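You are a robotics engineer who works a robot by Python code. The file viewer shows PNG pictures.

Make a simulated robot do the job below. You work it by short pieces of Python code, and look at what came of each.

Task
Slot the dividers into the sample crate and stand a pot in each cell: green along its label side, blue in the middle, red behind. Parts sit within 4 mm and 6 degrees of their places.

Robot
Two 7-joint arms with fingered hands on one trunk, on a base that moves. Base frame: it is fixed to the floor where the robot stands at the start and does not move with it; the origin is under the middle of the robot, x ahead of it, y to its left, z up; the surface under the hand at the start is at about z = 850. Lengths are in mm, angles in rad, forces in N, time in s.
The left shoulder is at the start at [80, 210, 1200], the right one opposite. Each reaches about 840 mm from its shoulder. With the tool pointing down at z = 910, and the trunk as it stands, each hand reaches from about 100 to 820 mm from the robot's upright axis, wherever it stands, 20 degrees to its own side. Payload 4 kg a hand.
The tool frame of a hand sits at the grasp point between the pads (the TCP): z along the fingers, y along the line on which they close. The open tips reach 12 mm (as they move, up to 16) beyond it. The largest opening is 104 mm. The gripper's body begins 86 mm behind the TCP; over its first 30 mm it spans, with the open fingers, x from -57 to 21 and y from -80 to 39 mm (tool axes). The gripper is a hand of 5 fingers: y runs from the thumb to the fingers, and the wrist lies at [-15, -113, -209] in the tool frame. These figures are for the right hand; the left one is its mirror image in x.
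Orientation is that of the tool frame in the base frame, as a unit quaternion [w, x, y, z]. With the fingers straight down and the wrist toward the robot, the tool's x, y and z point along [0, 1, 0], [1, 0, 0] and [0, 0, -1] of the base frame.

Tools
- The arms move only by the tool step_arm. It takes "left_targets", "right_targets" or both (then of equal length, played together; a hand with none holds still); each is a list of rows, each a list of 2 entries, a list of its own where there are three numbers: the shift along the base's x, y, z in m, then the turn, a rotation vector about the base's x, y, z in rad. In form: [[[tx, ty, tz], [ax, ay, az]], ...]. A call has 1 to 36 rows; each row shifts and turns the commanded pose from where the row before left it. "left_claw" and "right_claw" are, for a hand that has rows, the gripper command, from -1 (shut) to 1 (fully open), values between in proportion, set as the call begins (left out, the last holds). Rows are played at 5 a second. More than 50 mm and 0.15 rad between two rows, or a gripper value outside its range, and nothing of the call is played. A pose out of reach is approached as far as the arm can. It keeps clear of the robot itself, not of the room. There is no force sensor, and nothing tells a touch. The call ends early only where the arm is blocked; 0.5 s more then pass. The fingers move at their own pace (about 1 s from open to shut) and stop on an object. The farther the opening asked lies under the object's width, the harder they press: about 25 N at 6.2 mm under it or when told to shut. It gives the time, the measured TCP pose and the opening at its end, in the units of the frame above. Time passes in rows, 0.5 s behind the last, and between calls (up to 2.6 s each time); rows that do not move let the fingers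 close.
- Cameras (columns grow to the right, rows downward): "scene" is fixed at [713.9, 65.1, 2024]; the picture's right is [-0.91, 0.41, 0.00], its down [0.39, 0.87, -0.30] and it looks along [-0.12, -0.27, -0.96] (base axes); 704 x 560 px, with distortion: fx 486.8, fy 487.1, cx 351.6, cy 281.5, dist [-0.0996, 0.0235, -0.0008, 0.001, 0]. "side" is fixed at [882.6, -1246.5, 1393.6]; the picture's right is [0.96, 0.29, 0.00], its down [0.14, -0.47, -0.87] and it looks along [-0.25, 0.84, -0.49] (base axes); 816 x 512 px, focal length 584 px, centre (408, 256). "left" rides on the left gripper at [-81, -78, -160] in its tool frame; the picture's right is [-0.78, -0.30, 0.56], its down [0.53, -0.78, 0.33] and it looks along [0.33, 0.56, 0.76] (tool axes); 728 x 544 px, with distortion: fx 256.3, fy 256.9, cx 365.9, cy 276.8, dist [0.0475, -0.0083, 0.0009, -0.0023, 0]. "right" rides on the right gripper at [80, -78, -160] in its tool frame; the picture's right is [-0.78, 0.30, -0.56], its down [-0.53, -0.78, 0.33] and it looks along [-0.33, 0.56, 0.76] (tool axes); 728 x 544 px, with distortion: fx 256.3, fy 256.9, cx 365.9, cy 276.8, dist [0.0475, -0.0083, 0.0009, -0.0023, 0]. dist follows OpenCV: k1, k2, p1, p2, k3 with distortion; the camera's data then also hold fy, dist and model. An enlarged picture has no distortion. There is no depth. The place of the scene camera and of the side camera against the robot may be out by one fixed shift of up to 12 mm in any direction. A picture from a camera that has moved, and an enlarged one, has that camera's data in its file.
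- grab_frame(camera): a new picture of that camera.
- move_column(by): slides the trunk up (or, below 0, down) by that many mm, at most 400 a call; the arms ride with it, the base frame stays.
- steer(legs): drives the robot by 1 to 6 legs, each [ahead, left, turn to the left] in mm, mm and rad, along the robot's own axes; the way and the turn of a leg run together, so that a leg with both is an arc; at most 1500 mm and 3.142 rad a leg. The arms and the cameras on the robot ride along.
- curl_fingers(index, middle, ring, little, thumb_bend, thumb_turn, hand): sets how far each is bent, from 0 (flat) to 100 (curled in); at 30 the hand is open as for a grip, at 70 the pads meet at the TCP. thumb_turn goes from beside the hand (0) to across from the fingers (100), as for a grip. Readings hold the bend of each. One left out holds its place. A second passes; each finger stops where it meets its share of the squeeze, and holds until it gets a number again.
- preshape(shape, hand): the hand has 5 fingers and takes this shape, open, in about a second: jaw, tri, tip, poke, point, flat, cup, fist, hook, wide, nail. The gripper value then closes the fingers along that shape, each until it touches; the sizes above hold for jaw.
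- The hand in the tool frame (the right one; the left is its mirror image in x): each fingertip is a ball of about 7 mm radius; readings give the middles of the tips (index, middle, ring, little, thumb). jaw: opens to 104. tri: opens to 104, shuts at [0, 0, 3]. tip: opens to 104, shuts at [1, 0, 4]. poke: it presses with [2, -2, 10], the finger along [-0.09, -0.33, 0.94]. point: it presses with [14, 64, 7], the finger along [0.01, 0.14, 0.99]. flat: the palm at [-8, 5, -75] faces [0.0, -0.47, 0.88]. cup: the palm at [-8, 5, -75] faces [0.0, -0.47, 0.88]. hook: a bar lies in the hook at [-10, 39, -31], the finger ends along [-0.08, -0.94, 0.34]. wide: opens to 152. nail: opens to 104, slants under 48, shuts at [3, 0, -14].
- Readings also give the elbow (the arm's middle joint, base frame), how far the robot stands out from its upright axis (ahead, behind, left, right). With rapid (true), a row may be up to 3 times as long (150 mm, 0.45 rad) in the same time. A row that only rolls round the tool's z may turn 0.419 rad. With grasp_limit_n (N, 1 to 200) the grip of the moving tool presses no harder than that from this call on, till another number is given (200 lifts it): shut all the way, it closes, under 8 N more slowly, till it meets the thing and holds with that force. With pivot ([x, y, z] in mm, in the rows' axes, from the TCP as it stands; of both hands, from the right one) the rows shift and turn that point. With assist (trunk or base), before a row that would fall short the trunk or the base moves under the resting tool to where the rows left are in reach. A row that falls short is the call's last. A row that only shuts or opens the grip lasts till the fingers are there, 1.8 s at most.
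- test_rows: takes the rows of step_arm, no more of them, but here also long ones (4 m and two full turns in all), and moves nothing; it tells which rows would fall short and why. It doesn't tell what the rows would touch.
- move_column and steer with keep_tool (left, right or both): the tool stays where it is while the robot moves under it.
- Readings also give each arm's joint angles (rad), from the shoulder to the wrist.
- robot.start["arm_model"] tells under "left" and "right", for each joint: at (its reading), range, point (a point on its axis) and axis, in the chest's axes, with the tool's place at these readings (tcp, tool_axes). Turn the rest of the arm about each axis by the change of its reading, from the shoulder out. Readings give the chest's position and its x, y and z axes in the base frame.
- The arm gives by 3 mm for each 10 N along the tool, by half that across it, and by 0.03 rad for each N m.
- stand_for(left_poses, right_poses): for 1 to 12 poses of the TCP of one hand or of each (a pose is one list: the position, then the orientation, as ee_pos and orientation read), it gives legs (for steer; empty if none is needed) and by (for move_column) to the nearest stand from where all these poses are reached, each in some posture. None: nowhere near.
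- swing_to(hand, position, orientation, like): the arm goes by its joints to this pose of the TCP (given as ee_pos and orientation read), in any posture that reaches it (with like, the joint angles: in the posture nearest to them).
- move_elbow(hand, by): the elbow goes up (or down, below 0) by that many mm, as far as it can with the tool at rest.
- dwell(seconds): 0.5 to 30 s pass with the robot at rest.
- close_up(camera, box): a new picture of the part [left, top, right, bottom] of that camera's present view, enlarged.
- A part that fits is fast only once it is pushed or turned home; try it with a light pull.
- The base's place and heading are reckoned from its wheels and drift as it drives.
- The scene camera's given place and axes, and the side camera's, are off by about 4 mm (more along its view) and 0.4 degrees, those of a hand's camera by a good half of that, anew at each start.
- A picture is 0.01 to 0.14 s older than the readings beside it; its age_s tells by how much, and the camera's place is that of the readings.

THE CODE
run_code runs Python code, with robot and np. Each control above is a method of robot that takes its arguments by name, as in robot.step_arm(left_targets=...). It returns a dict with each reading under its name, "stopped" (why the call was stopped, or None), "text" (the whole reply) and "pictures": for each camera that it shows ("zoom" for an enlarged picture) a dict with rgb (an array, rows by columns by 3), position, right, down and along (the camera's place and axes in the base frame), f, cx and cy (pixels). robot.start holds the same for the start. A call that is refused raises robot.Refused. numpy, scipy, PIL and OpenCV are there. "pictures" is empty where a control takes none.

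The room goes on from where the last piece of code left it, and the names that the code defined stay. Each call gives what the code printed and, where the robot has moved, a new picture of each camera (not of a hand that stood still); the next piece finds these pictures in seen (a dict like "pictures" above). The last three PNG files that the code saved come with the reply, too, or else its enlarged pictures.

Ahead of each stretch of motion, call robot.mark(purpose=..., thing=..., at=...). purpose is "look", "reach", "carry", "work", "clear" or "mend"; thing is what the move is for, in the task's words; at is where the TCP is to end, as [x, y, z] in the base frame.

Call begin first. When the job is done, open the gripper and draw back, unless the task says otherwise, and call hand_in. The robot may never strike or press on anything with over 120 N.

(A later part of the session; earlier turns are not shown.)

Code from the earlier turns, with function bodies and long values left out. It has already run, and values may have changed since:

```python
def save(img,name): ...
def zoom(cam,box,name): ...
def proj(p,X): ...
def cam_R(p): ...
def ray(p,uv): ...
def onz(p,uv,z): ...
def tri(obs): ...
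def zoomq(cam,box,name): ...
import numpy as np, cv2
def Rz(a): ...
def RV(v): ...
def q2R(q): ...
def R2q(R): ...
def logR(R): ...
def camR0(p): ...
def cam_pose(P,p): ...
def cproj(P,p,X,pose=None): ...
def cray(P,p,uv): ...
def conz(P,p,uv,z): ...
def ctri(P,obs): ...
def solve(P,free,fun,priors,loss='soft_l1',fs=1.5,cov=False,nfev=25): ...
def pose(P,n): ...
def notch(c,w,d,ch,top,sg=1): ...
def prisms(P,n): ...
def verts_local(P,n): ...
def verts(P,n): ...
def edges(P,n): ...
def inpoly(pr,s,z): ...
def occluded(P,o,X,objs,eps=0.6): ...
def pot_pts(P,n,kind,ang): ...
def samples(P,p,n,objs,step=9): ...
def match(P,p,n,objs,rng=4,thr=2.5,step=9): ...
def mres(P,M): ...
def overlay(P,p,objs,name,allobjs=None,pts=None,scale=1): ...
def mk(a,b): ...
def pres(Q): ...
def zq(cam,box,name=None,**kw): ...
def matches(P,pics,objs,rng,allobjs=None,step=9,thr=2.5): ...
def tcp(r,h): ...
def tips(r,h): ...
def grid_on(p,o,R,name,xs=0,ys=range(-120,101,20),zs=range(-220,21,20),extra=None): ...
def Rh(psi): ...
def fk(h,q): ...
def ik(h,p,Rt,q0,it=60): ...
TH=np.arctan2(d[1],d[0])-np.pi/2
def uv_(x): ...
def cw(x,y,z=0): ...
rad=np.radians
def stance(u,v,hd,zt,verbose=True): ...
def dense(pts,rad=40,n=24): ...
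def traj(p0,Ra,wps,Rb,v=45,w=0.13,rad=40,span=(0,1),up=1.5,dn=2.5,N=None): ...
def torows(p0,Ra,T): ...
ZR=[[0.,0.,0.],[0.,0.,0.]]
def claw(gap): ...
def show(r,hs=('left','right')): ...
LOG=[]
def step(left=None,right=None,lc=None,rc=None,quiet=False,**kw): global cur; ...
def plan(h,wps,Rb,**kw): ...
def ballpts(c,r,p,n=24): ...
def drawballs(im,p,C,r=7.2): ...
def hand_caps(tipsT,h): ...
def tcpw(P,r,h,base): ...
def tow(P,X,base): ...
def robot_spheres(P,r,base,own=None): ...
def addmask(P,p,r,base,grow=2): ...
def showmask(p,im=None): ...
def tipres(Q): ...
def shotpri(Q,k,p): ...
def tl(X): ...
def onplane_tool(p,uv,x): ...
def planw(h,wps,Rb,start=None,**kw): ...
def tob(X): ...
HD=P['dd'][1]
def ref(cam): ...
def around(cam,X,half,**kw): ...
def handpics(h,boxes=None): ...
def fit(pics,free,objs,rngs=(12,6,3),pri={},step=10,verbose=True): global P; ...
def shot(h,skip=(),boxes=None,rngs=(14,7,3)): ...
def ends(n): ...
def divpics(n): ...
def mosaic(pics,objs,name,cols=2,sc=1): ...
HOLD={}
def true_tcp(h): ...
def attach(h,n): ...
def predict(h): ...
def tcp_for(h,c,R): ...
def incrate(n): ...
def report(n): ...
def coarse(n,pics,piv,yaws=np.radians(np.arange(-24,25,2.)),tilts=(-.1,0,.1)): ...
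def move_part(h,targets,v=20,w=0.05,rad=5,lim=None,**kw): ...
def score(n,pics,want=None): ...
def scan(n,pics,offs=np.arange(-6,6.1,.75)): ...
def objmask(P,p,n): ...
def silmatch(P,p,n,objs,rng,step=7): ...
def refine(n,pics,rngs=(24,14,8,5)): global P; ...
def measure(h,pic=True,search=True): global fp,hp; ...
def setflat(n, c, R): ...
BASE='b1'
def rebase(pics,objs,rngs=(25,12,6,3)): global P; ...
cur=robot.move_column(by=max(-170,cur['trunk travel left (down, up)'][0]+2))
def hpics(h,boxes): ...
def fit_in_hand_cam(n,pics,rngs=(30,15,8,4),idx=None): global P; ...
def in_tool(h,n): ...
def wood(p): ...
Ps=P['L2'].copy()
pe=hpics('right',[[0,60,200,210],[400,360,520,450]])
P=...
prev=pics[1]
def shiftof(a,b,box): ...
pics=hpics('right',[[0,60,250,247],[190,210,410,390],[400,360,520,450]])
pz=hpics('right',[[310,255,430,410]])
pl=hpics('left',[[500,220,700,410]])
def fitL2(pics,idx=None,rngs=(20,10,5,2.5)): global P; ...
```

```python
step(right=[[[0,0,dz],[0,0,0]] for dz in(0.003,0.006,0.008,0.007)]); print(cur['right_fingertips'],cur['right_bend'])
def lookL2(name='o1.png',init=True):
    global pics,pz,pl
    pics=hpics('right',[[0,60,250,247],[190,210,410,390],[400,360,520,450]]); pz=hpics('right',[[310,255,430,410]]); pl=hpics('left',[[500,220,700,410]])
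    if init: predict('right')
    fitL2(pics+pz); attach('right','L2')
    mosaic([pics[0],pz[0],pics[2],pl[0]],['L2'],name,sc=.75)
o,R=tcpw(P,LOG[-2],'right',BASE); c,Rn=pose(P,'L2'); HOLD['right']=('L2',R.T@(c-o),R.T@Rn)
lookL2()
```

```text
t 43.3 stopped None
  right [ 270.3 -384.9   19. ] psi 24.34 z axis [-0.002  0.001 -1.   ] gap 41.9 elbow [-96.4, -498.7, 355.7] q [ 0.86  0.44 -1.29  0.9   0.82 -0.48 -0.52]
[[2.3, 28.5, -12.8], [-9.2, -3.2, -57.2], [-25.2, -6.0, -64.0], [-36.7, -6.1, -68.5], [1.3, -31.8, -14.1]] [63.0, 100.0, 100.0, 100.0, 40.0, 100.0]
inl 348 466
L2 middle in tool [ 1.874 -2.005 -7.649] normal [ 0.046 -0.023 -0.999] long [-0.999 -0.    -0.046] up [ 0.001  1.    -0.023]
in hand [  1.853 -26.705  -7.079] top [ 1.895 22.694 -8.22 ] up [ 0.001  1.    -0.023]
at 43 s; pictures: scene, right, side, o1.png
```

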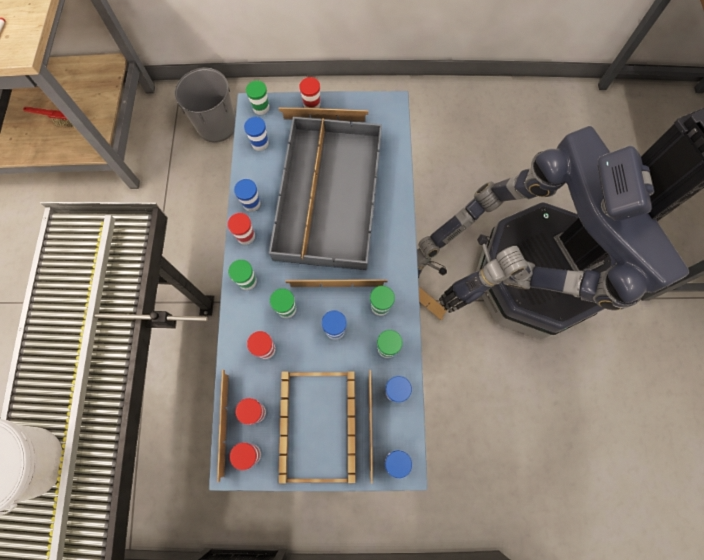

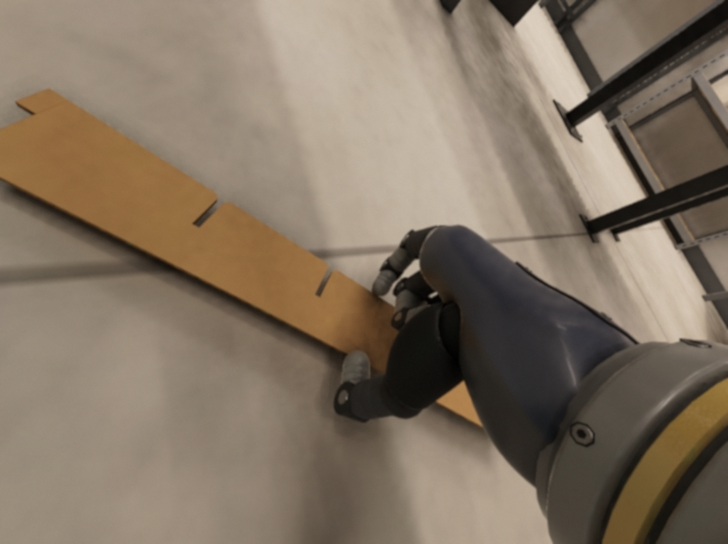

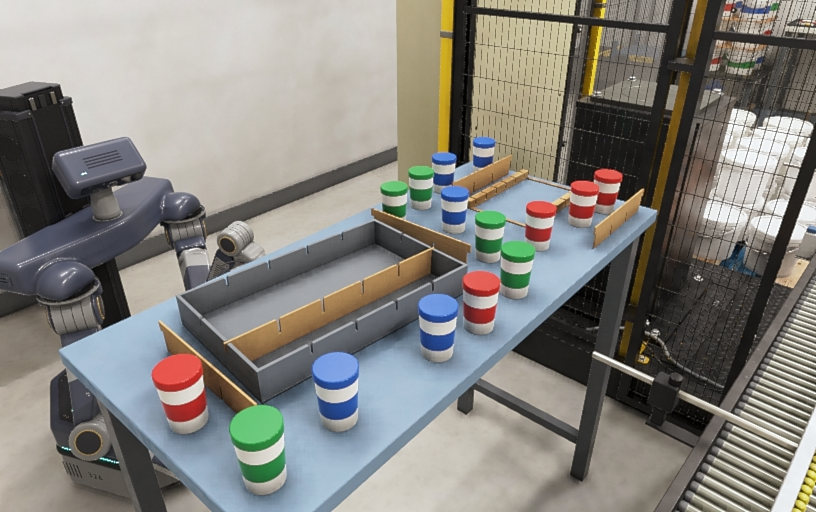

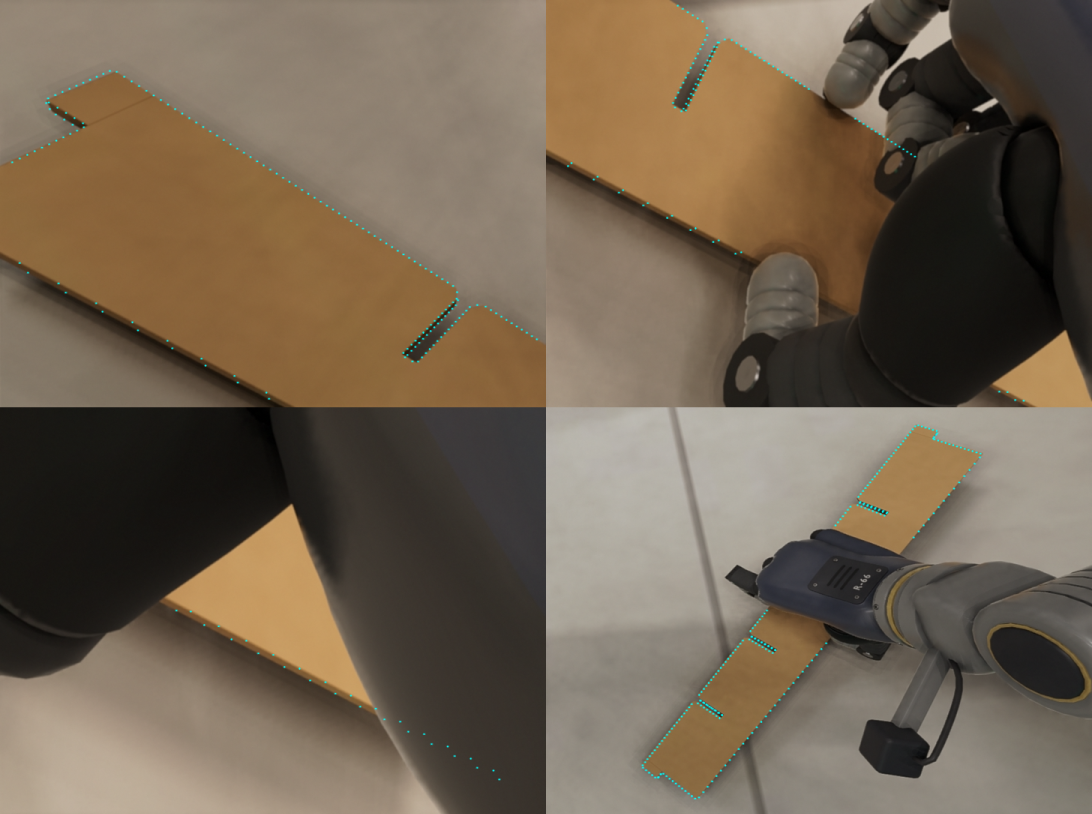

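```python
cur=robot.dwell(seconds=2); show(cur,['right']); print(cur['right_fingertips'])
lookL2()
```

```text
t 45.3 stopped None
  right [ 270.3 -384.8   18.7] psi 24.24 z axis [-0.002  0.001 -1.   ] gap 41.9 elbow [-96.4, -498.7, 355.7] q [ 0.86  0.44 -1.29  0.9   0.82 -0.48 -0.52]
[[2.3, 28.5, -12.8], [-9.2, -3.2, -57.2], [-25.2, -6.0, -64.0], [-36.7, -6.1, -68.5], [1.3, -31.8, -14.1]]
inl 389 463
L2 middle in tool [ 1.837 -2.097 -7.807] normal [ 0.043 -0.021 -0.999] long [-0.999  0.001 -0.043] up [ 0.002  1.    -0.021]
in hand [  1.796 -26.798  -7.281] top [ 1.878 22.603 -8.333] up [ 0.002  1.    -0.021]
at 45 s; pictures: scene, side, o1.png
```

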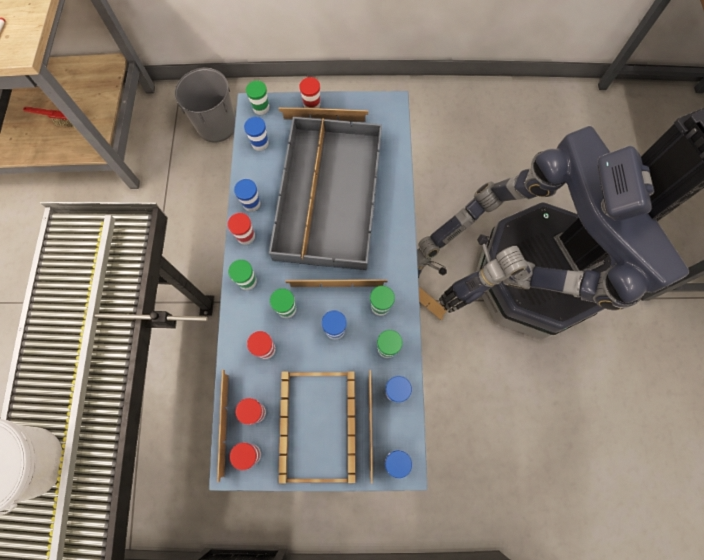

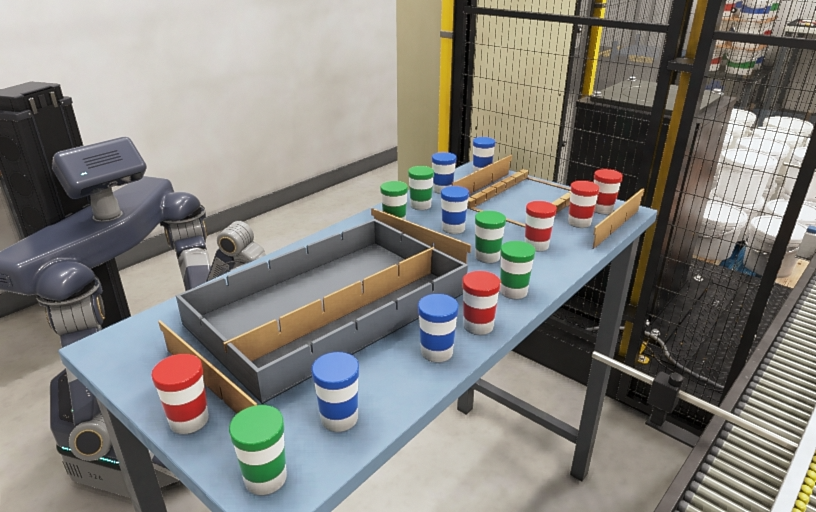

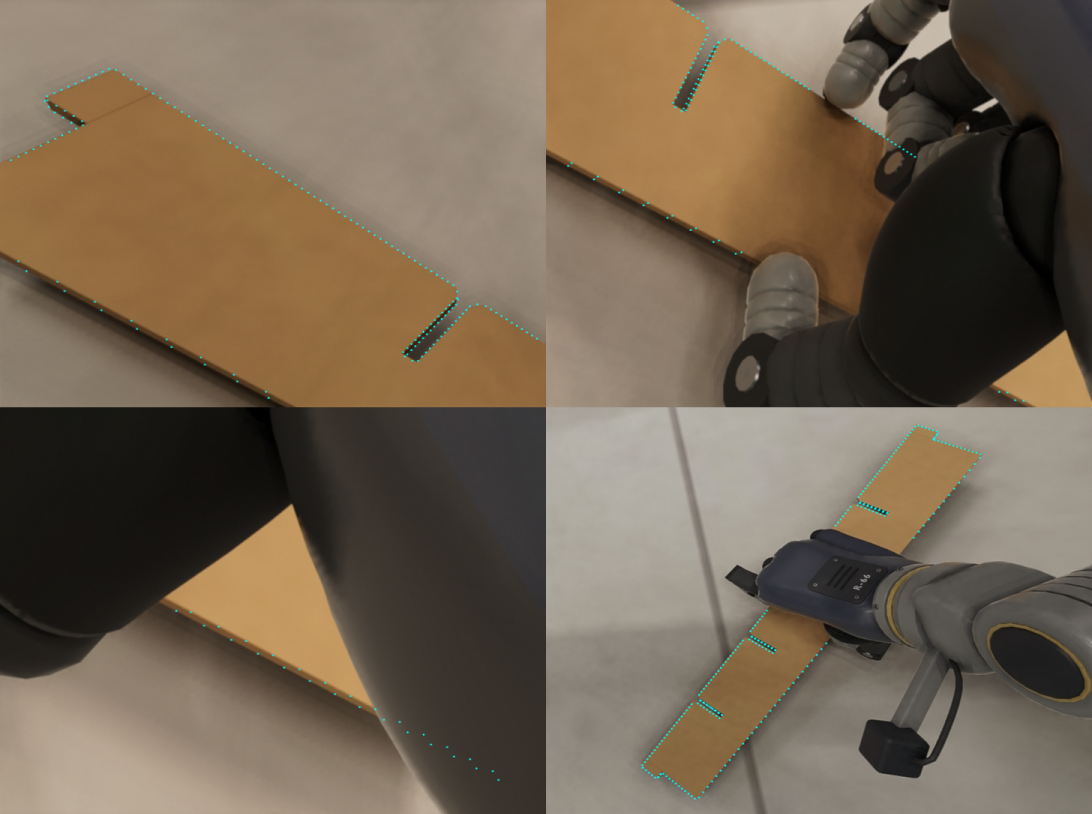

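```python
robot.mark(purpose='mend',thing='fallen long divider',at=tob(cw(-25,0,50)))
a,Ra=tcp(cur,'right'); bx,by,bh=cur['robot x, y, heading']
rows=plan('right',[a+[-10,0,70],[bx+420,by-195,315]],Rh(rad(-6)),v=26,w=0.055,rad=50,span=(.15,1),up=3,dn=3)
print(len(rows),robot.test_rows(right_targets=rows)['text'][:200])
step(right=rows); print(cur['right_fingertips'])
lookL2(); print([uv_(e) for e in ends('L2')])
stance(265,-65,TH,1340)
```

```text
16 every row is in reach
right fingertips at the last pose, as now bent (base frame): [[208.0, -382.0, 329.0], [176.0, -390.0, 373.0], [171.0, -406.0, 380.0], [170.0, -418.0, 385.0], [149.0, -377.0, 330.
t 48.9 stopped None
  right [ 181.9 -380.1  316.3] psi -5.75 z axis [ 0.003 -0.    -1.   ] gap 0.0 elbow [-155.3, -454.9, 337.5] q [ 1.19  0.22 -1.34  2.16  0.02 -1.58  0.32]
[[4.5, 4.3, -12.4], [-8.8, -4.4, -48.2], [-25.2, -7.2, -55.9], [-36.2, -7.4, -62.6], [1.9, -7.8, -14.7]]
Traceback (most recent call last):
  File "code47", line 7, in <module>
    lookL2(); print([uv_(e) for e in ends('L2')])
    ~~~~~~^^
  File "code45", line 7, in lookL2
    fitL2(pics+pz); attach('right','L2')
    ~~~~~^^^^^^^^^
  File "code44", line 8, in fitL2
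    M=matches(P,pics,['L2'],rng,allobjs=['L2'],step=7); P,r,sd=solve(P,{'L2':idx},lambda Q:mres(Q,M),{},fs=max(.6,rng/5),nfev=4)
                                                               ~~~~~^^^^^^^^^^^^^^^^^^^^^^^^^^^^^^^^^^^^^^^^^^^^^^^^^^^^^^^^^^^^
ValueError: zero-size array to reduction operation maximum which has no identity
at 49 s; pictures: scene, right, side, 271_zoom.png, 272_zoom.png, 273_zoom.png
```

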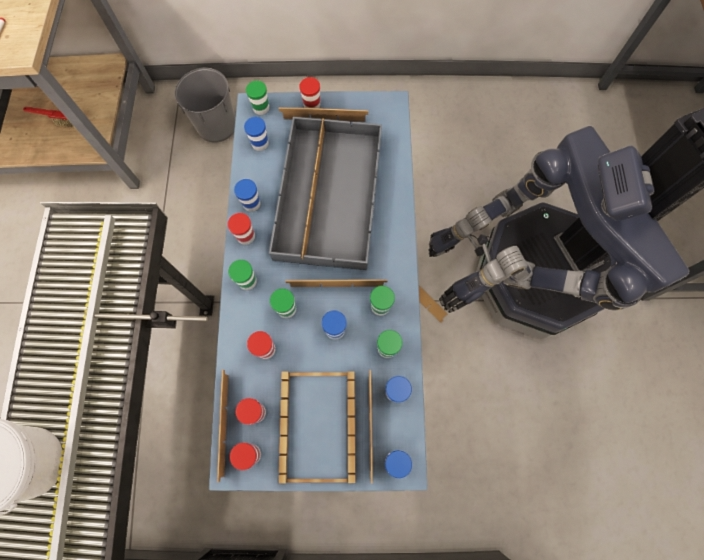

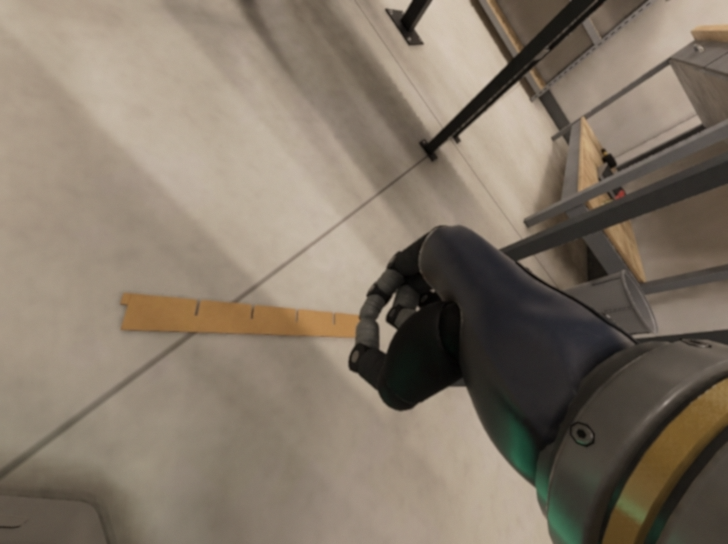

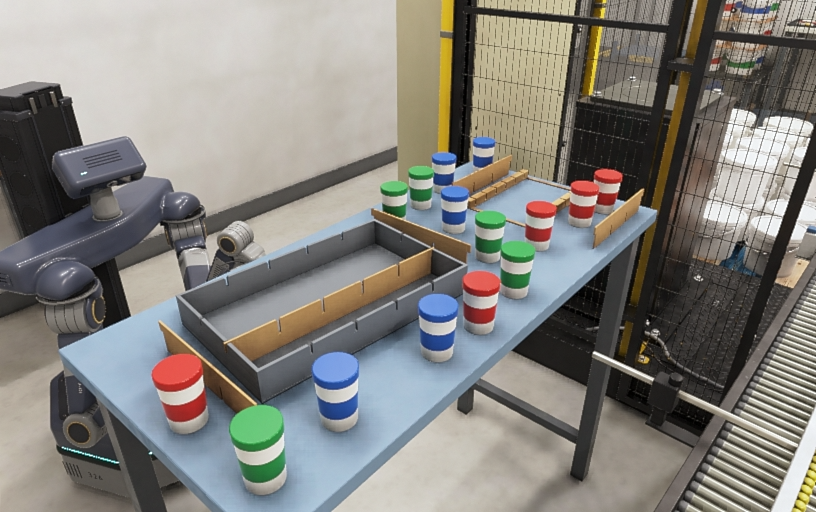

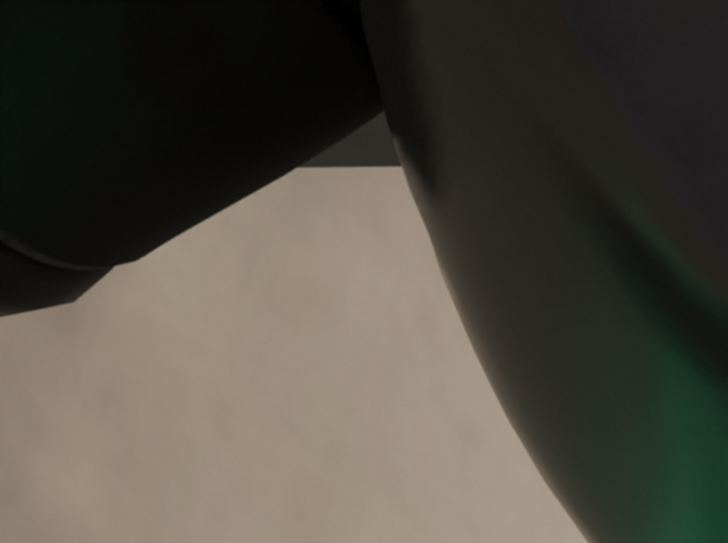

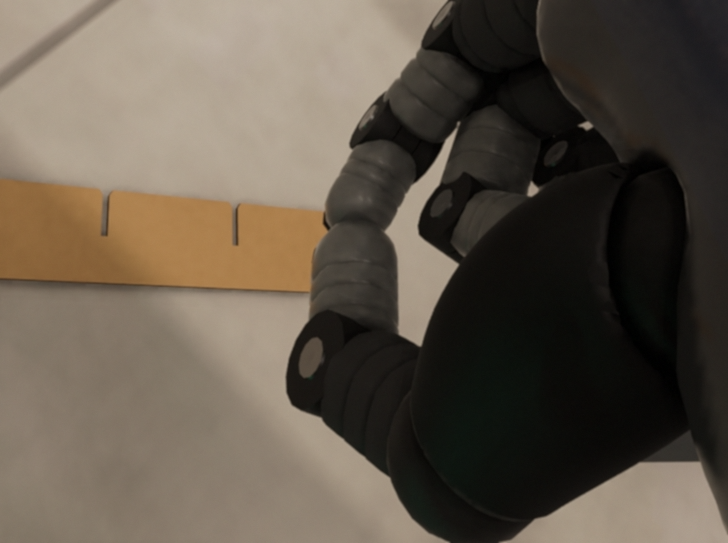

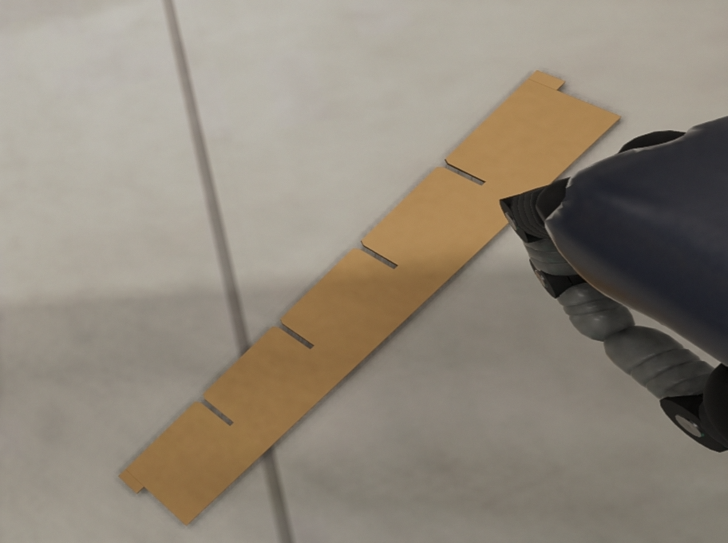

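```python
HOLD.pop('right',None)
pr=hpics('right',[[105,220,365,414]]); pl=hpics('left',[[500,220,700,410]])
a=conz(P,pl[0],[(188,524),(621,116)],3.5); d=a[1]-a[0]; print(np.linalg.norm(d)); d/=np.linalg.norm(d); up=np.array([-d[1],d[0],0])
setflat('L2',np.r_[a.mean(0)[:2],2.5],np.c_[np.cross(d,up),d,up])
fitL2(pl,idx=[0,1,2,5]); print(pose(P,'L2')[0]); fitL2(pr,idx=[0,1,2,5]); print(pose(P,'L2')[0])
c,R2=pose(P,'L2'); mid=c+R2@[0,0,HD/2]; psi2=np.arctan2(R2[1,2],R2[0,2]); print(mid,np.degrees(psi2))
mosaic(pr+pl,['L2'],'o1.png',sc=.75)
Rg=Rh(psi2); ex=Rg[:,0]
gl=mid+ex*180; gl[2]=-4
def Rroll(R,ang): return RV(R[:,1]*ang)@R
gr=mid-ex*10; gr[2]=19
Rr=Rroll(Rg,rad(9.5)); print('lean',Rr[:,2],ex)
rl=planw('left',[gl+[0,0,60],gl],Rg); rr=planw('right',[gr+[0,0,90]],Rr)
print(robot.test_rows(left_targets=rl)['text'])
n=max(len(rl),len(rr)); A=rl+[ZR]*(n-len(rl))+[[[0,0,.0175],[0,0,0]]]*2+[ZR]*3; B=rr+[ZR]*(n-len(rr))+[ZR]*2+[[[0,0,-.03],[0,0,0]]]*3
print(robot.test_rows(left_targets=A,right_targets=B)['text'])
print(robot.stand_for(left_poses=[tob(gl)+R2q(Rg)],right_poses=[tob(gr)+R2q(Rr)])['text'])
```

```text
387.2258428331587
inl 249 258
L2 middle in tool [  4.4    69.786 312.941] normal [ 0.     0.003 -1.   ] long [-0.91   0.414  0.001] up [0.414 0.91  0.003]
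[ 224.679 -396.677    3.558]
inl 250 264
L2 middle in tool [  4.612  69.906 313.144] normal [ 0.     0.003 -1.   ] long [-0.91   0.415  0.001] up [0.415 0.91  0.003]
[ 224.832 -396.514    3.356]
[ 248.222 -388.557    3.356] 18.78633931817934
lean [-0.053  0.156 -0.986] [-0.322  0.947  0.   ]
left hand would fall short: row 13 (row 13: the arm would meet the robot's body; short by 31.0 mm and 0.017 rad; no clear posture reaches the last pose from here; it does with the base 0.0 mm ahead and -300.0 to the left; it does with the tool turned by [-0.087, 0.244, 0.0] rad about the base axes; with assist the robot looks for a place from which the rows are in reach)
left fingertips at the last pose, as now bent (base frame): [[251.0, -200.0, -6.0], [247.0, -183.0, -7.0], [242.0, -167.0, -3.0], [234.0, -154.0, 16.0], [138.0, -232.0, -5.0]]
left hand would fall short: row 13 (row 13: the arm would meet the robot's body; short by 31.0 mm and 0.017 rad; the last pose is in reach with the trunk moved by 50.0 mm; with assist the robot looks for a place from which the rows are in reach)
left fingertips at the last pose, as now bent (base frame): [[251.0, -200.0, 29.0], [247.0, -183.0, 28.0], [242.0, -167.0, 32.0], [234.0, -154.0, 51.0], [138.0, -232.0, 30.0]]
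right fingertips at the last pose, as now bent (base frame): [[257.0, -390.0, 32.0], [255.0, -411.0, 65.0], [258.0, -428.0, 70.0], [261.0, -439.0, 75.0], [246.0, -396.0, 34.0]]
legs: [[0.0, -225.0, 0.0]]
by: 0.0
at 49 s; pictures: scene, side, o1.png
```

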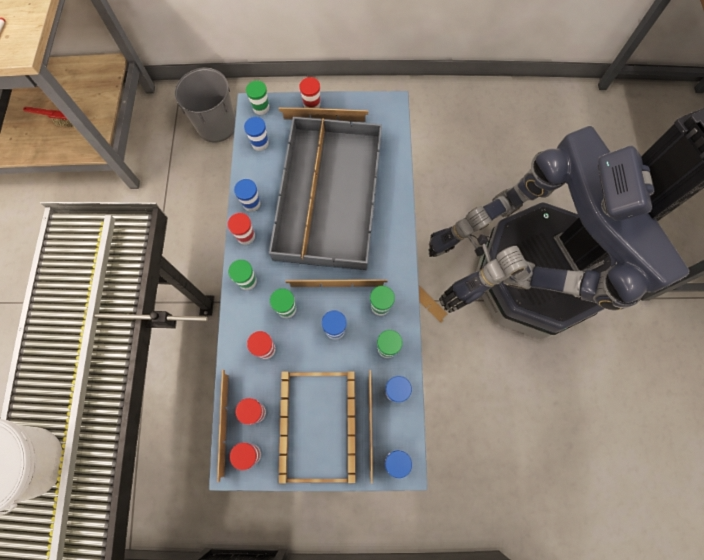

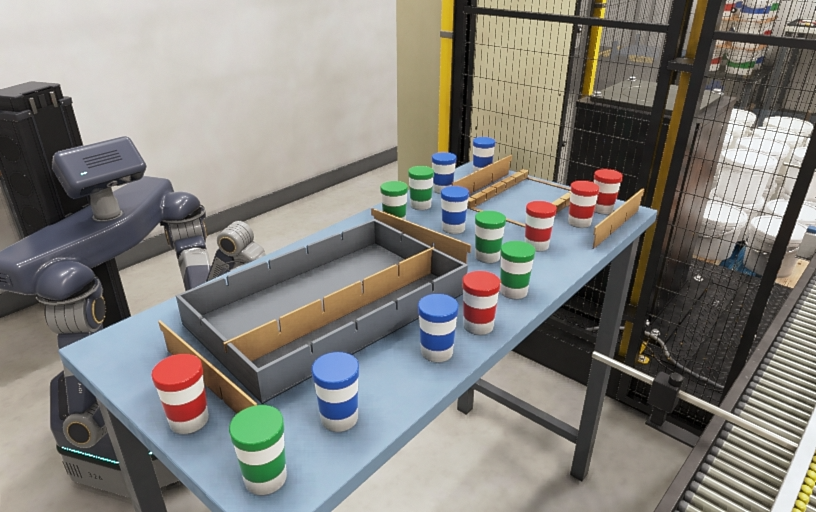

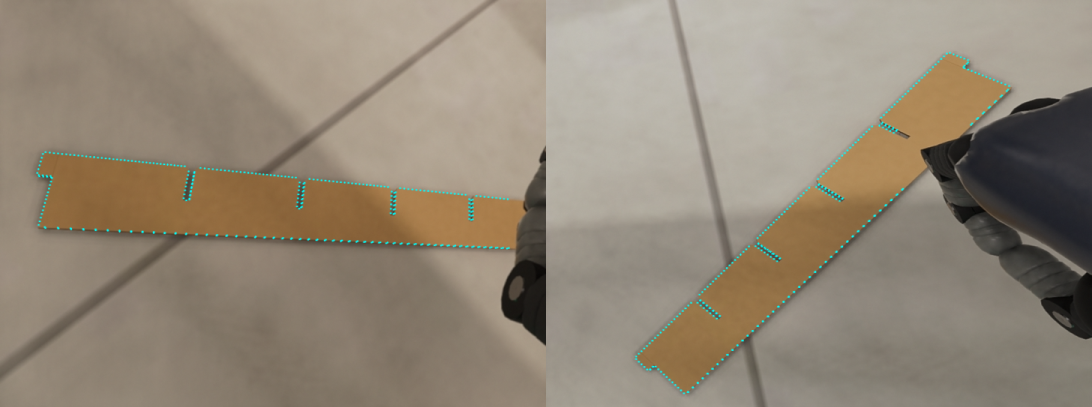

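```python
m2=(gl+gr)/2; want=m2[:2]-530*np.array([np.cos(psi2),np.sin(psi2)])
bx,by,bh=cur['robot x, y, heading']; bw=tow(P,[bx,by,0],BASE)[:2]
def leg_to(want,hd):
    bx,by,bh=cur['robot x, y, heading']; bw=tow(P,[bx,by,0],BASE)[:2]; bh+=P[BASE][5]
    d=Rz(-bh)@np.r_[np.array(want)-bw,0]; t=hd-bh
    if abs(t)>1e-3: d=Rz(-t/2)@d*(t/2)/np.sin(t/2)
    return [float(d[0]),float(d[1]),float(t)]
leg=leg_to(want,psi2); print(want,leg)
robot.mark(purpose='mend',thing='fallen long divider',at=tob(gl))
cur=robot.steer(legs=[leg]); show(cur); print(cur['robot x, y, heading'])
P['b2']=P['b1'].copy(); BASE='b2'
cur=robot.preshape(shape='nail',hand='left'); cur=robot.preshape(shape='tri',hand='right')
print(cur['left_fingertips'],cur['right_fingertips'])
```

```text
[-280.916 -478.767] [-82.93246844909953, -277.45593169949865, 0.3250578765873509]
t 51.0 stopped None
  left [ 188.8 -303.6  535.2] psi 19.12 z axis [-0.002  0.001 -1.   ] gap 103.7 elbow [-45.2, -367.1, 477.1] q [-0.81  1.09  0.31  1.67 -0.69 -2.01  0.05]
  right [ 186.6 -516.9  317.4] psi 13.24 z axis [ 0.002 -0.001 -1.   ] gap 0.0 elbow [-109.1, -695.2, 334.4] q [ 1.19  0.22 -1.34  2.16  0.02 -1.58  0.32]
[-274.1, -470.6, 0.329]
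[[-0.4, 58.4, 1.7], [9.3, -4.3, -47.8], [25.2, -6.4, -54.9], [36.3, -7.4, -61.0], [-0.1, -60.2, 2.2]] [[8.6, 56.3, 4.2], [-9.7, 51.5, 5.1], [-24.9, -7.0, -57.5], [-36.4, -7.6, -62.7], [-0.3, -59.0, 1.4]]
at 53 s; pictures: scene, right, left, side
```

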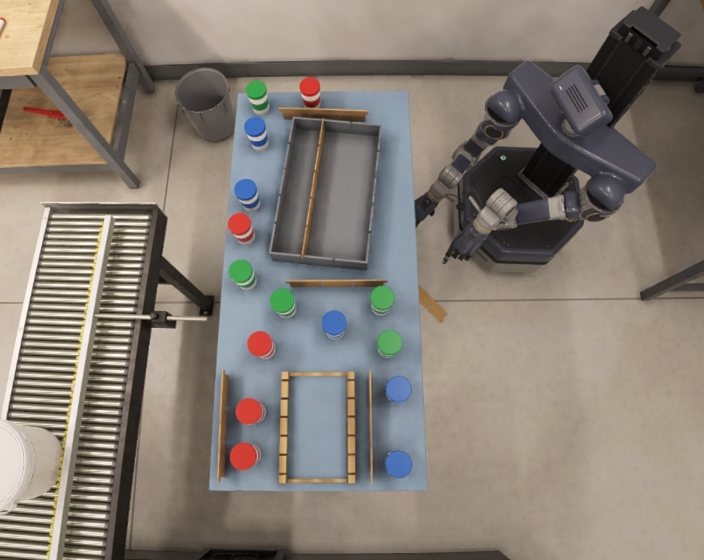

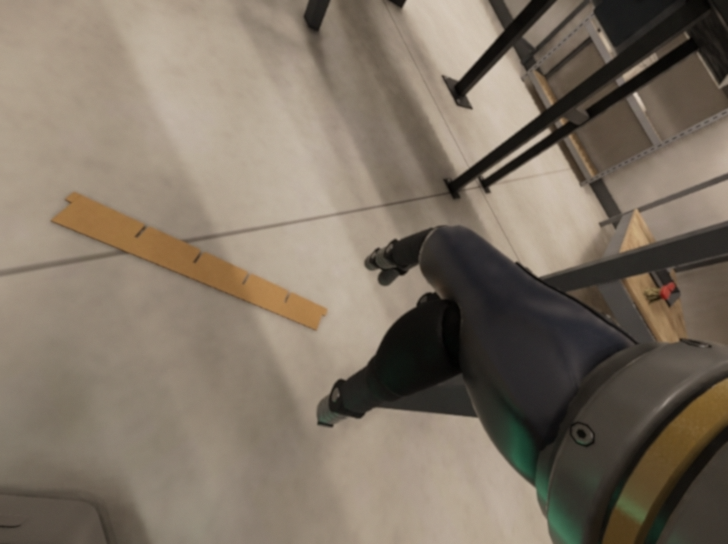

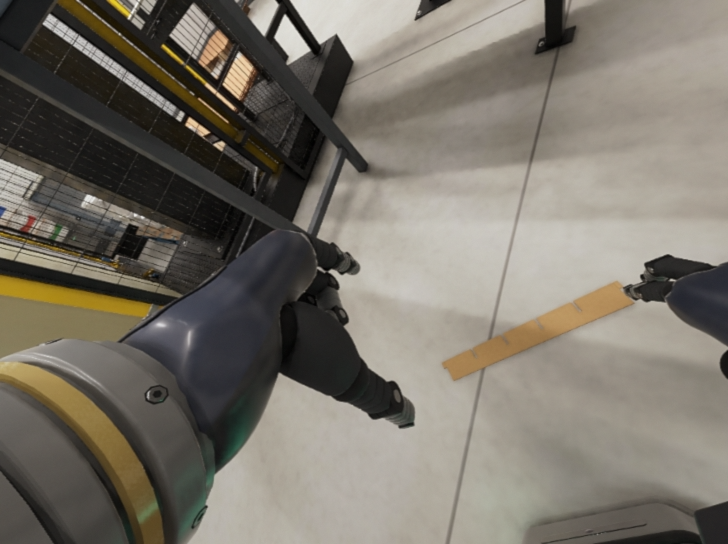

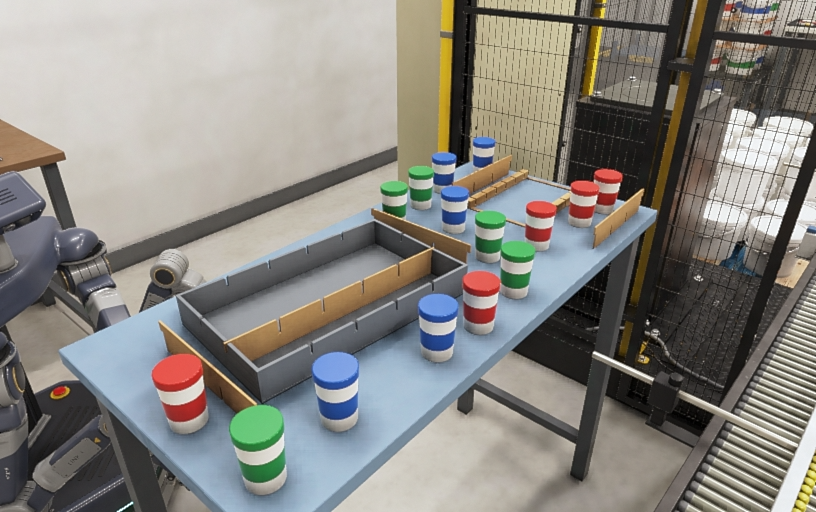

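```python
pr=hpics('right',[[40,150,340,374]]); pl=hpics('left',[[430,240,650,404]])
for rng in(40,20,10,4):
    M=[m for m in (silmatch(P,p,'L2',['L2'],rng) for p in pr+pl) if m]
    P,r,sd=solve(P,{BASE:[0,1,5]},lambda Q:mres(Q,M),{},fs=rng/4,nfev=4)
print(P[BASE],np.median(np.abs(r)))
mosaic(pr+pl,['L2'],'o1.png',sc=.75)
for off,lean in((10,9.5),(20,12),(30,14)):
    gr=mid-ex*off; gr[2]=19; Rr=Rroll(Rg,rad(lean))
    rl=planw('left',[gl+[0,0,60],gl],Rg); rr=planw('right',[gr+[0,0,60]-ex*60],Rr)
    n=max(len(rl),len(rr)); A=rl+[ZR]*(n-len(rl))+[[[0,0,.0175],[0,0,0]]]*2+[ZR]*4
    B=rr+[ZR]*(n-len(rr))+[ZR]*2+[[[float(x) for x in ex*.015+[0,0,-.015]],[0,0,0]]]*4
    print(off,lean,robot.test_rows(left_targets=A,right_targets=B)['text'][:600])
```

```text
[ -3.625 -13.031   0.      0.      0.     -0.002] 1.1462405502356972
10 9.5 every row is in reach
left fingertips at the last pose, as now bent (base frame): [[248.0, -185.0, 29.0], [187.0, -197.0, 78.0], [179.0, -183.0, 86.0], [174.0, -173.0, 92.0], [137.0, -224.0, 29.0]]
right fingertips at the last pose, as now bent (base frame): [[307.0, -358.0, 16.0], [315.0, -374.0, 12.0], [260.0, -419.0, 68.0], [263.0, -432.0, 73.0], [199.0, -404.0, 16.0]]
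20 12 every row is in reach
left fingertips at the last pose, as now bent (base frame): [[248.0, -185.0, 29.0], [187.0, -197.0, 78.0], [179.0, -183.0, 86.0], [174.0, -173.0, 92.0], [137.0, -224.0, 29.0]]
right fingertips at the last pose, as now bent (base frame): [[310.0, -367.0, 17.0], [318.0, -383.0, 12.0], [264.0, -431.0, 66.0], [267.0, -443.0, 71.0], [202.0, -413.0, 16.0]]
30 14 every row is in reach
left fingertips at the last pose, as now bent (base frame): [[248.0, -185.0, 29.0], [187.0, -197.0, 78.0], [179.0, -183.0, 86.0], [174.0, -173.0, 92.0], [137.0, -224.0, 29.0]]
right fingertips at the last pose, as now bent (base frame): [[313.0, -377.0, 17.0], [321.0, -392.0, 12.0], [268.0, -442.0, 65.0], [271.0, -455.0, 69.0], [205.0, -423.0, 16.0]]
at 56 s; pictures: scene, side, o1.png
```

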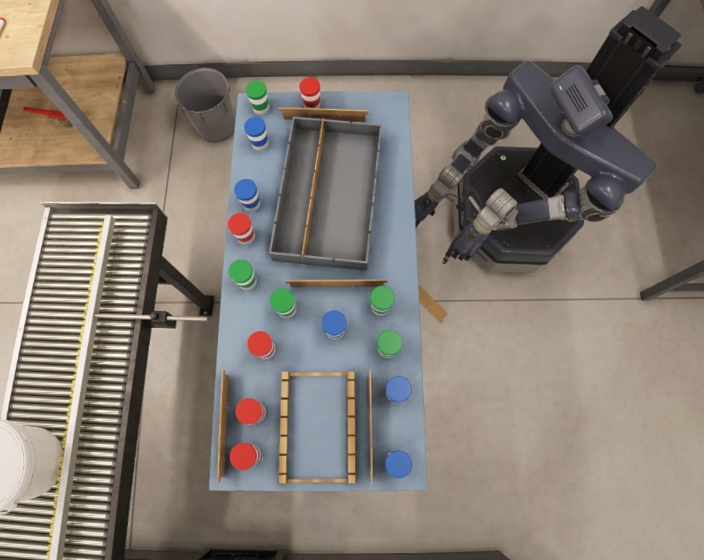

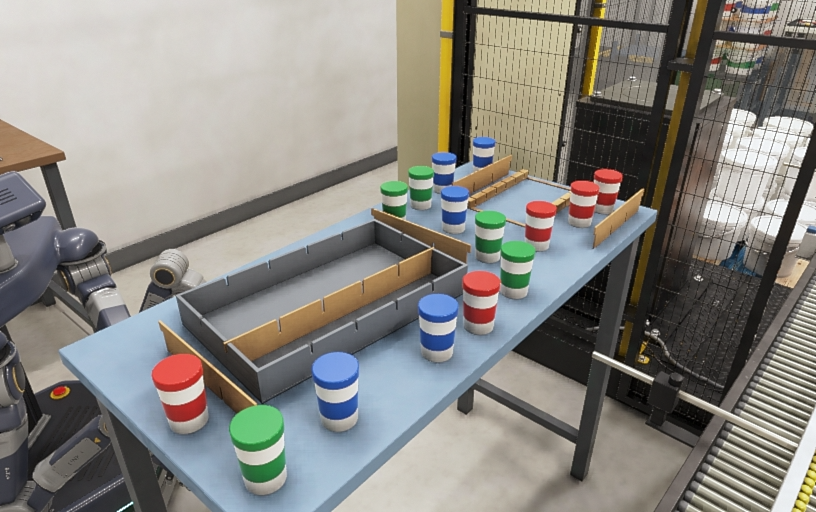

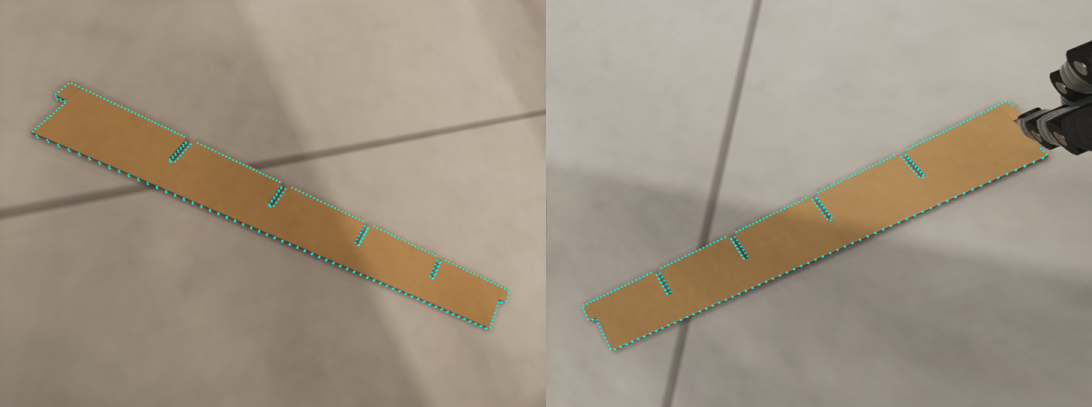

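```python
gr=mid-ex*8; gr[2]=19; Rr=Rroll(Rg,rad(9.5))
pl0,Rl0=tcpw(P,cur,'left',BASE); pr0,Rr0=tcpw(P,cur,'right',BASE)
TL=traj(pl0,Rl0,[gl+[0,0,38]],Rg); TR=traj(pr0,Rr0,[gr+[0,0,55]-ex*45],Rr,N=len(TL))
def camc(h,p,R): return p+R@np.array([85 if h=='right' else -85,-86,-171])
print([int(np.linalg.norm(camc('left',*a)-camc('right',*b))) for a,b in zip(TL,TR)], np.linalg.norm(camc('left',gl+[0,0,36],Rg)-camc('right',gr,Rr)))
step(left=planw('left',[gl+[0,0,38]],Rg),right=planw('right',[gr+[0,0,55]-ex*45],Rr,N=len(TL)),lc=claw(49),rc=claw(68))
print(cur['left_fingertips'],cur['right_fingertips'])
pl=hpics('left',[[290,230,510,410],[440,110,728,330]]); pr=hpics('right',[[40,100,340,324],[230,230,470,410]])
P0=P['L2'].copy()
fitL2(pr,idx=[0,1,2,5]); print(pose(P,'L2')[0]); PR=P['L2'].copy(); m1=[overlay(P,p,['L2'],None) for p in pr]
fitL2(pl,idx=[0,1,2,5]); print(pose(P,'L2')[0]); in_tool('left','L2'); m2=[overlay(P,p,['L2'],None) for p in pl]
save(cv2.resize(np.vstack([np.hstack(m1),np.hstack(m2)]),None,fx=.8,fy=.8,interpolation=cv2.INTER_AREA),'o1.png')
```

```text
[222, 201, 179, 158, 137, 118, 101, 88, 79, 78, 83, 94, 102, 105] 47.407136976139064
t 61.0 stopped None
  left [ 191.6 -204.    34. ] psi 18.96 z axis [ 0.    -0.003 -1.   ] gap 49.4 elbow [-199.1, -285.2, 338.7] q [-0.73  0.32  0.7   0.93 -0.38 -0.55  0.24]
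  right [ 270.6 -425.5   72.4] psi 18.79 z axis [-0.051  0.154 -0.987] gap 67.7 elbow [-38.6, -704.2, 349.6] q [ 0.75  0.39 -1.26  1.12  0.22 -0.62  0.54]
[[-1.1, 31.1, -12.8], [9.3, -4.3, -47.8], [25.2, -6.4, -54.9], [36.4, -8.3, -61.4], [-1.7, -32.1, -14.0]] [[8.9, 41.3, 3.2], [-9.4, 42.1, 4.2], [-24.9, -7.4, -55.5], [-37.3, -7.5, -61.2], [-0.2, -41.6, 2.7]]
inl 323 369
L2 middle in tool [42.489  0.89  77.566] normal [ 0.163  0.001 -0.987] long [-0.987  0.003 -0.163] up [0.003 1.    0.002]
[ 226.26  -395.031    2.784]
inl 285 410
L2 middle in tool [39.569  0.593 77.057] normal [ 0.163  0.001 -0.987] long [-0.987  0.003 -0.163] up [0.002 1.    0.002]
[ 226.925 -397.922    2.81 ]
L2 middle in tool [-183.484    3.581   31.7  ] normal [-0.003 -0.    -1.   ] long [-1.    -0.001  0.003] up [-0.001  1.    -0.   ]
at 61 s; pictures: scene, right, left, side, o1.png
```

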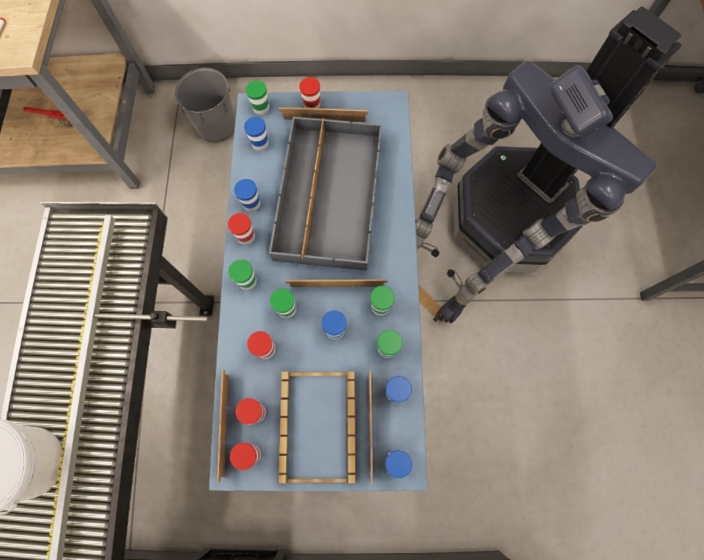

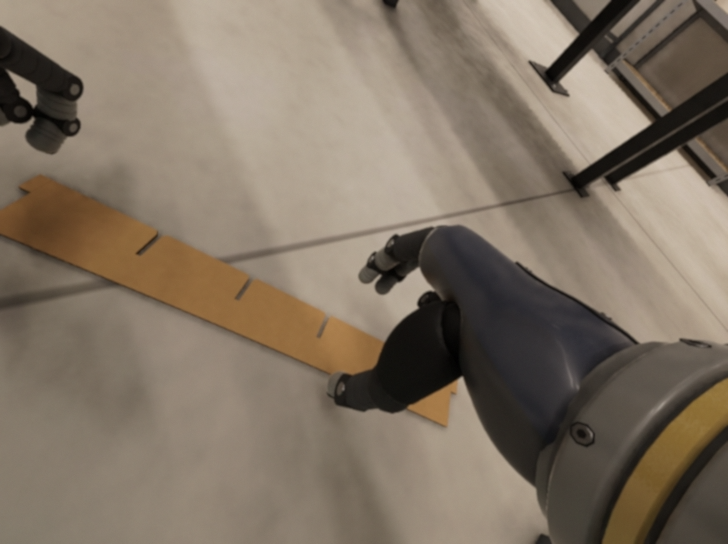

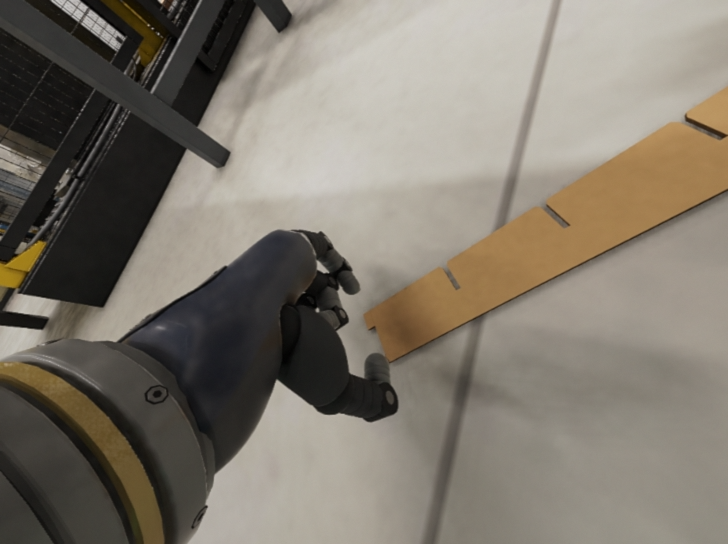

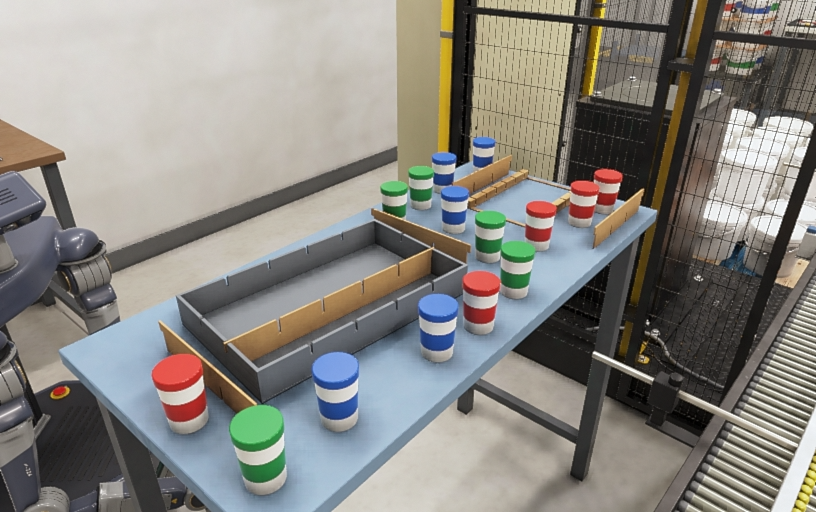

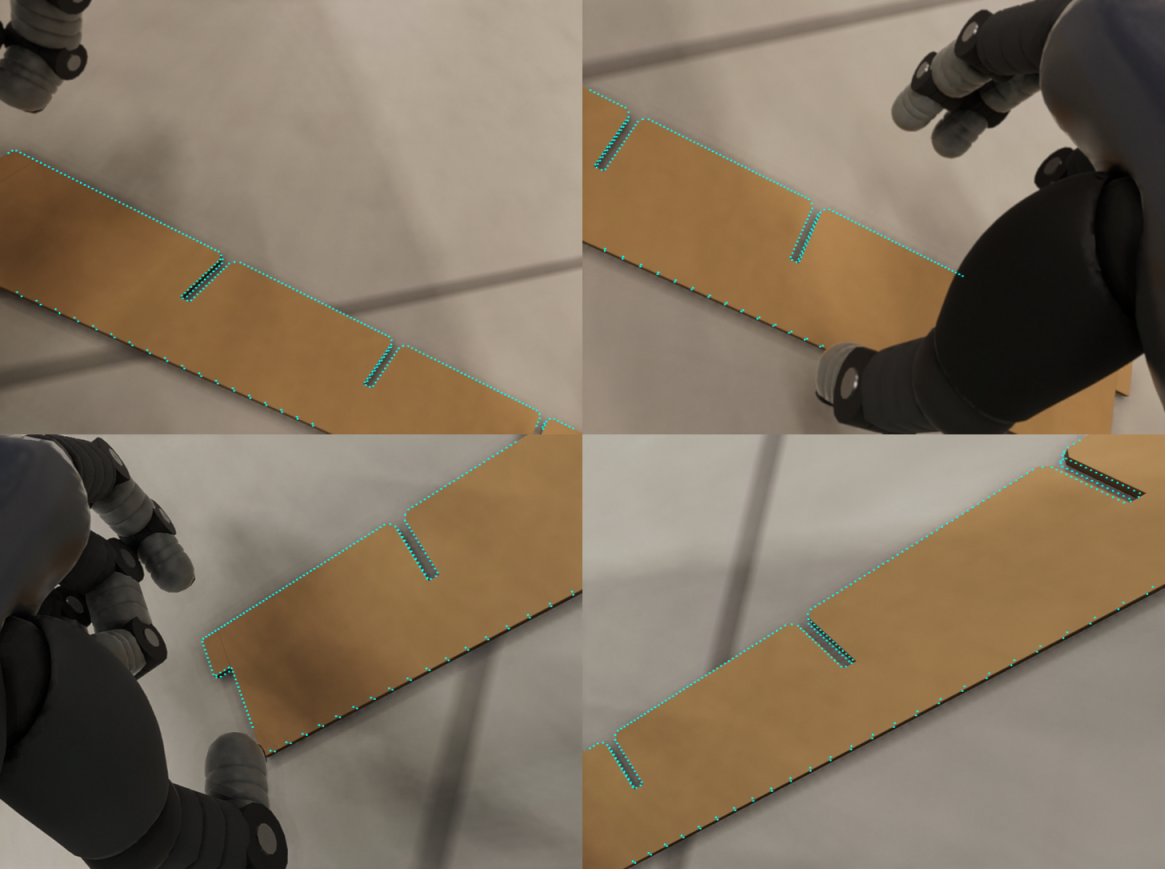

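```python
c,R2=pose(P,'L2'); mid=c+R2@[0,0,HD/2]; psi2=np.arctan2(R2[1,2],R2[0,2]); Rg=Rh(psi2); ex=Rg[:,0]
Rl=Rroll(Rg,rad(-4)); nailmid=np.array([-1.4,-0.5,-5.5])
gl=mid+ex*181-Rl@nailmid; gl[2]=-5.5; print(gl,Rl[:,2])
Rr=Rroll(Rg,rad(11.5)); gr=mid-ex*12; gr[2]=24
print(np.linalg.norm(camc('left',gl+[0,0,45],Rl)-camc('right',gr,Rr)))
step(left=planw('left',[gl+[0,0,16],gl],Rl,v=12,rad=8,span=(0,.6),dn=3)); print(cur['left_fingertips'],cur['left_bend'])
pl=hpics('left',[[290,230,510,410],[440,90,728,310]]); pr=hpics('right',[[0,100,200,250]])
def fitL2(pics,idx=None,rngs=(20,10,5,2.5),h='right'):
    global P
    for rng in rngs:
        M=matches(P,pics,['L2'],rng,allobjs=['L2'],step=7); P,r,sd=solve(P,{'L2':idx},lambda Q:mres(Q,M),{},fs=max(.6,rng/5),nfev=4)
    print('inl',(np.abs(r)<1).sum(),sum(m['tot'] for m in M)); in_tool(h,'L2')
fitL2(pl,idx=[0,1,2,5],h='left',rngs=(10,5,2.5)); o,R=tcpw(P,cur,'left',BASE); print('plane above tcp',pose(P,'L2')[0][2]-o[2])
pr=hpics('right',[[0,120,140,225]])
save(np.hstack([overlay(P,pl[0],['L2'],None),pr[0]['rgb']]),'o1.png')
```

```text
[ 192.047 -217.513   -5.5  ] [ 0.023 -0.066 -0.998]
72.33817807403115
t 62.3 stopped None
  left [ 196.5 -203.9   -5.3] psi 19.06 z axis [ 0.021 -0.064 -0.998] gap 49.4 elbow [-177.7, -283.2, 346.5] q [-0.59  0.39  0.69  0.69 -0.3  -0.36  0.12]
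[[-1.1, 31.1, -12.8], [9.3, -4.3, -47.8], [25.2, -6.4, -54.9], [36.4, -8.3, -61.4], [-1.7, -32.1, -14.0]] [59.0, 93.0, 95.0, 96.0, 38.0, 100.0]
inl 280 370
L2 middle in tool [-181.657   -2.683    4.679] normal [-0.067 -0.001 -0.998] long [-0.998 -0.004  0.067] up [-0.004  1.    -0.001]
plane above tcp 7.532469362677648
at 62 s; pictures: scene, left, side, o1.png
```

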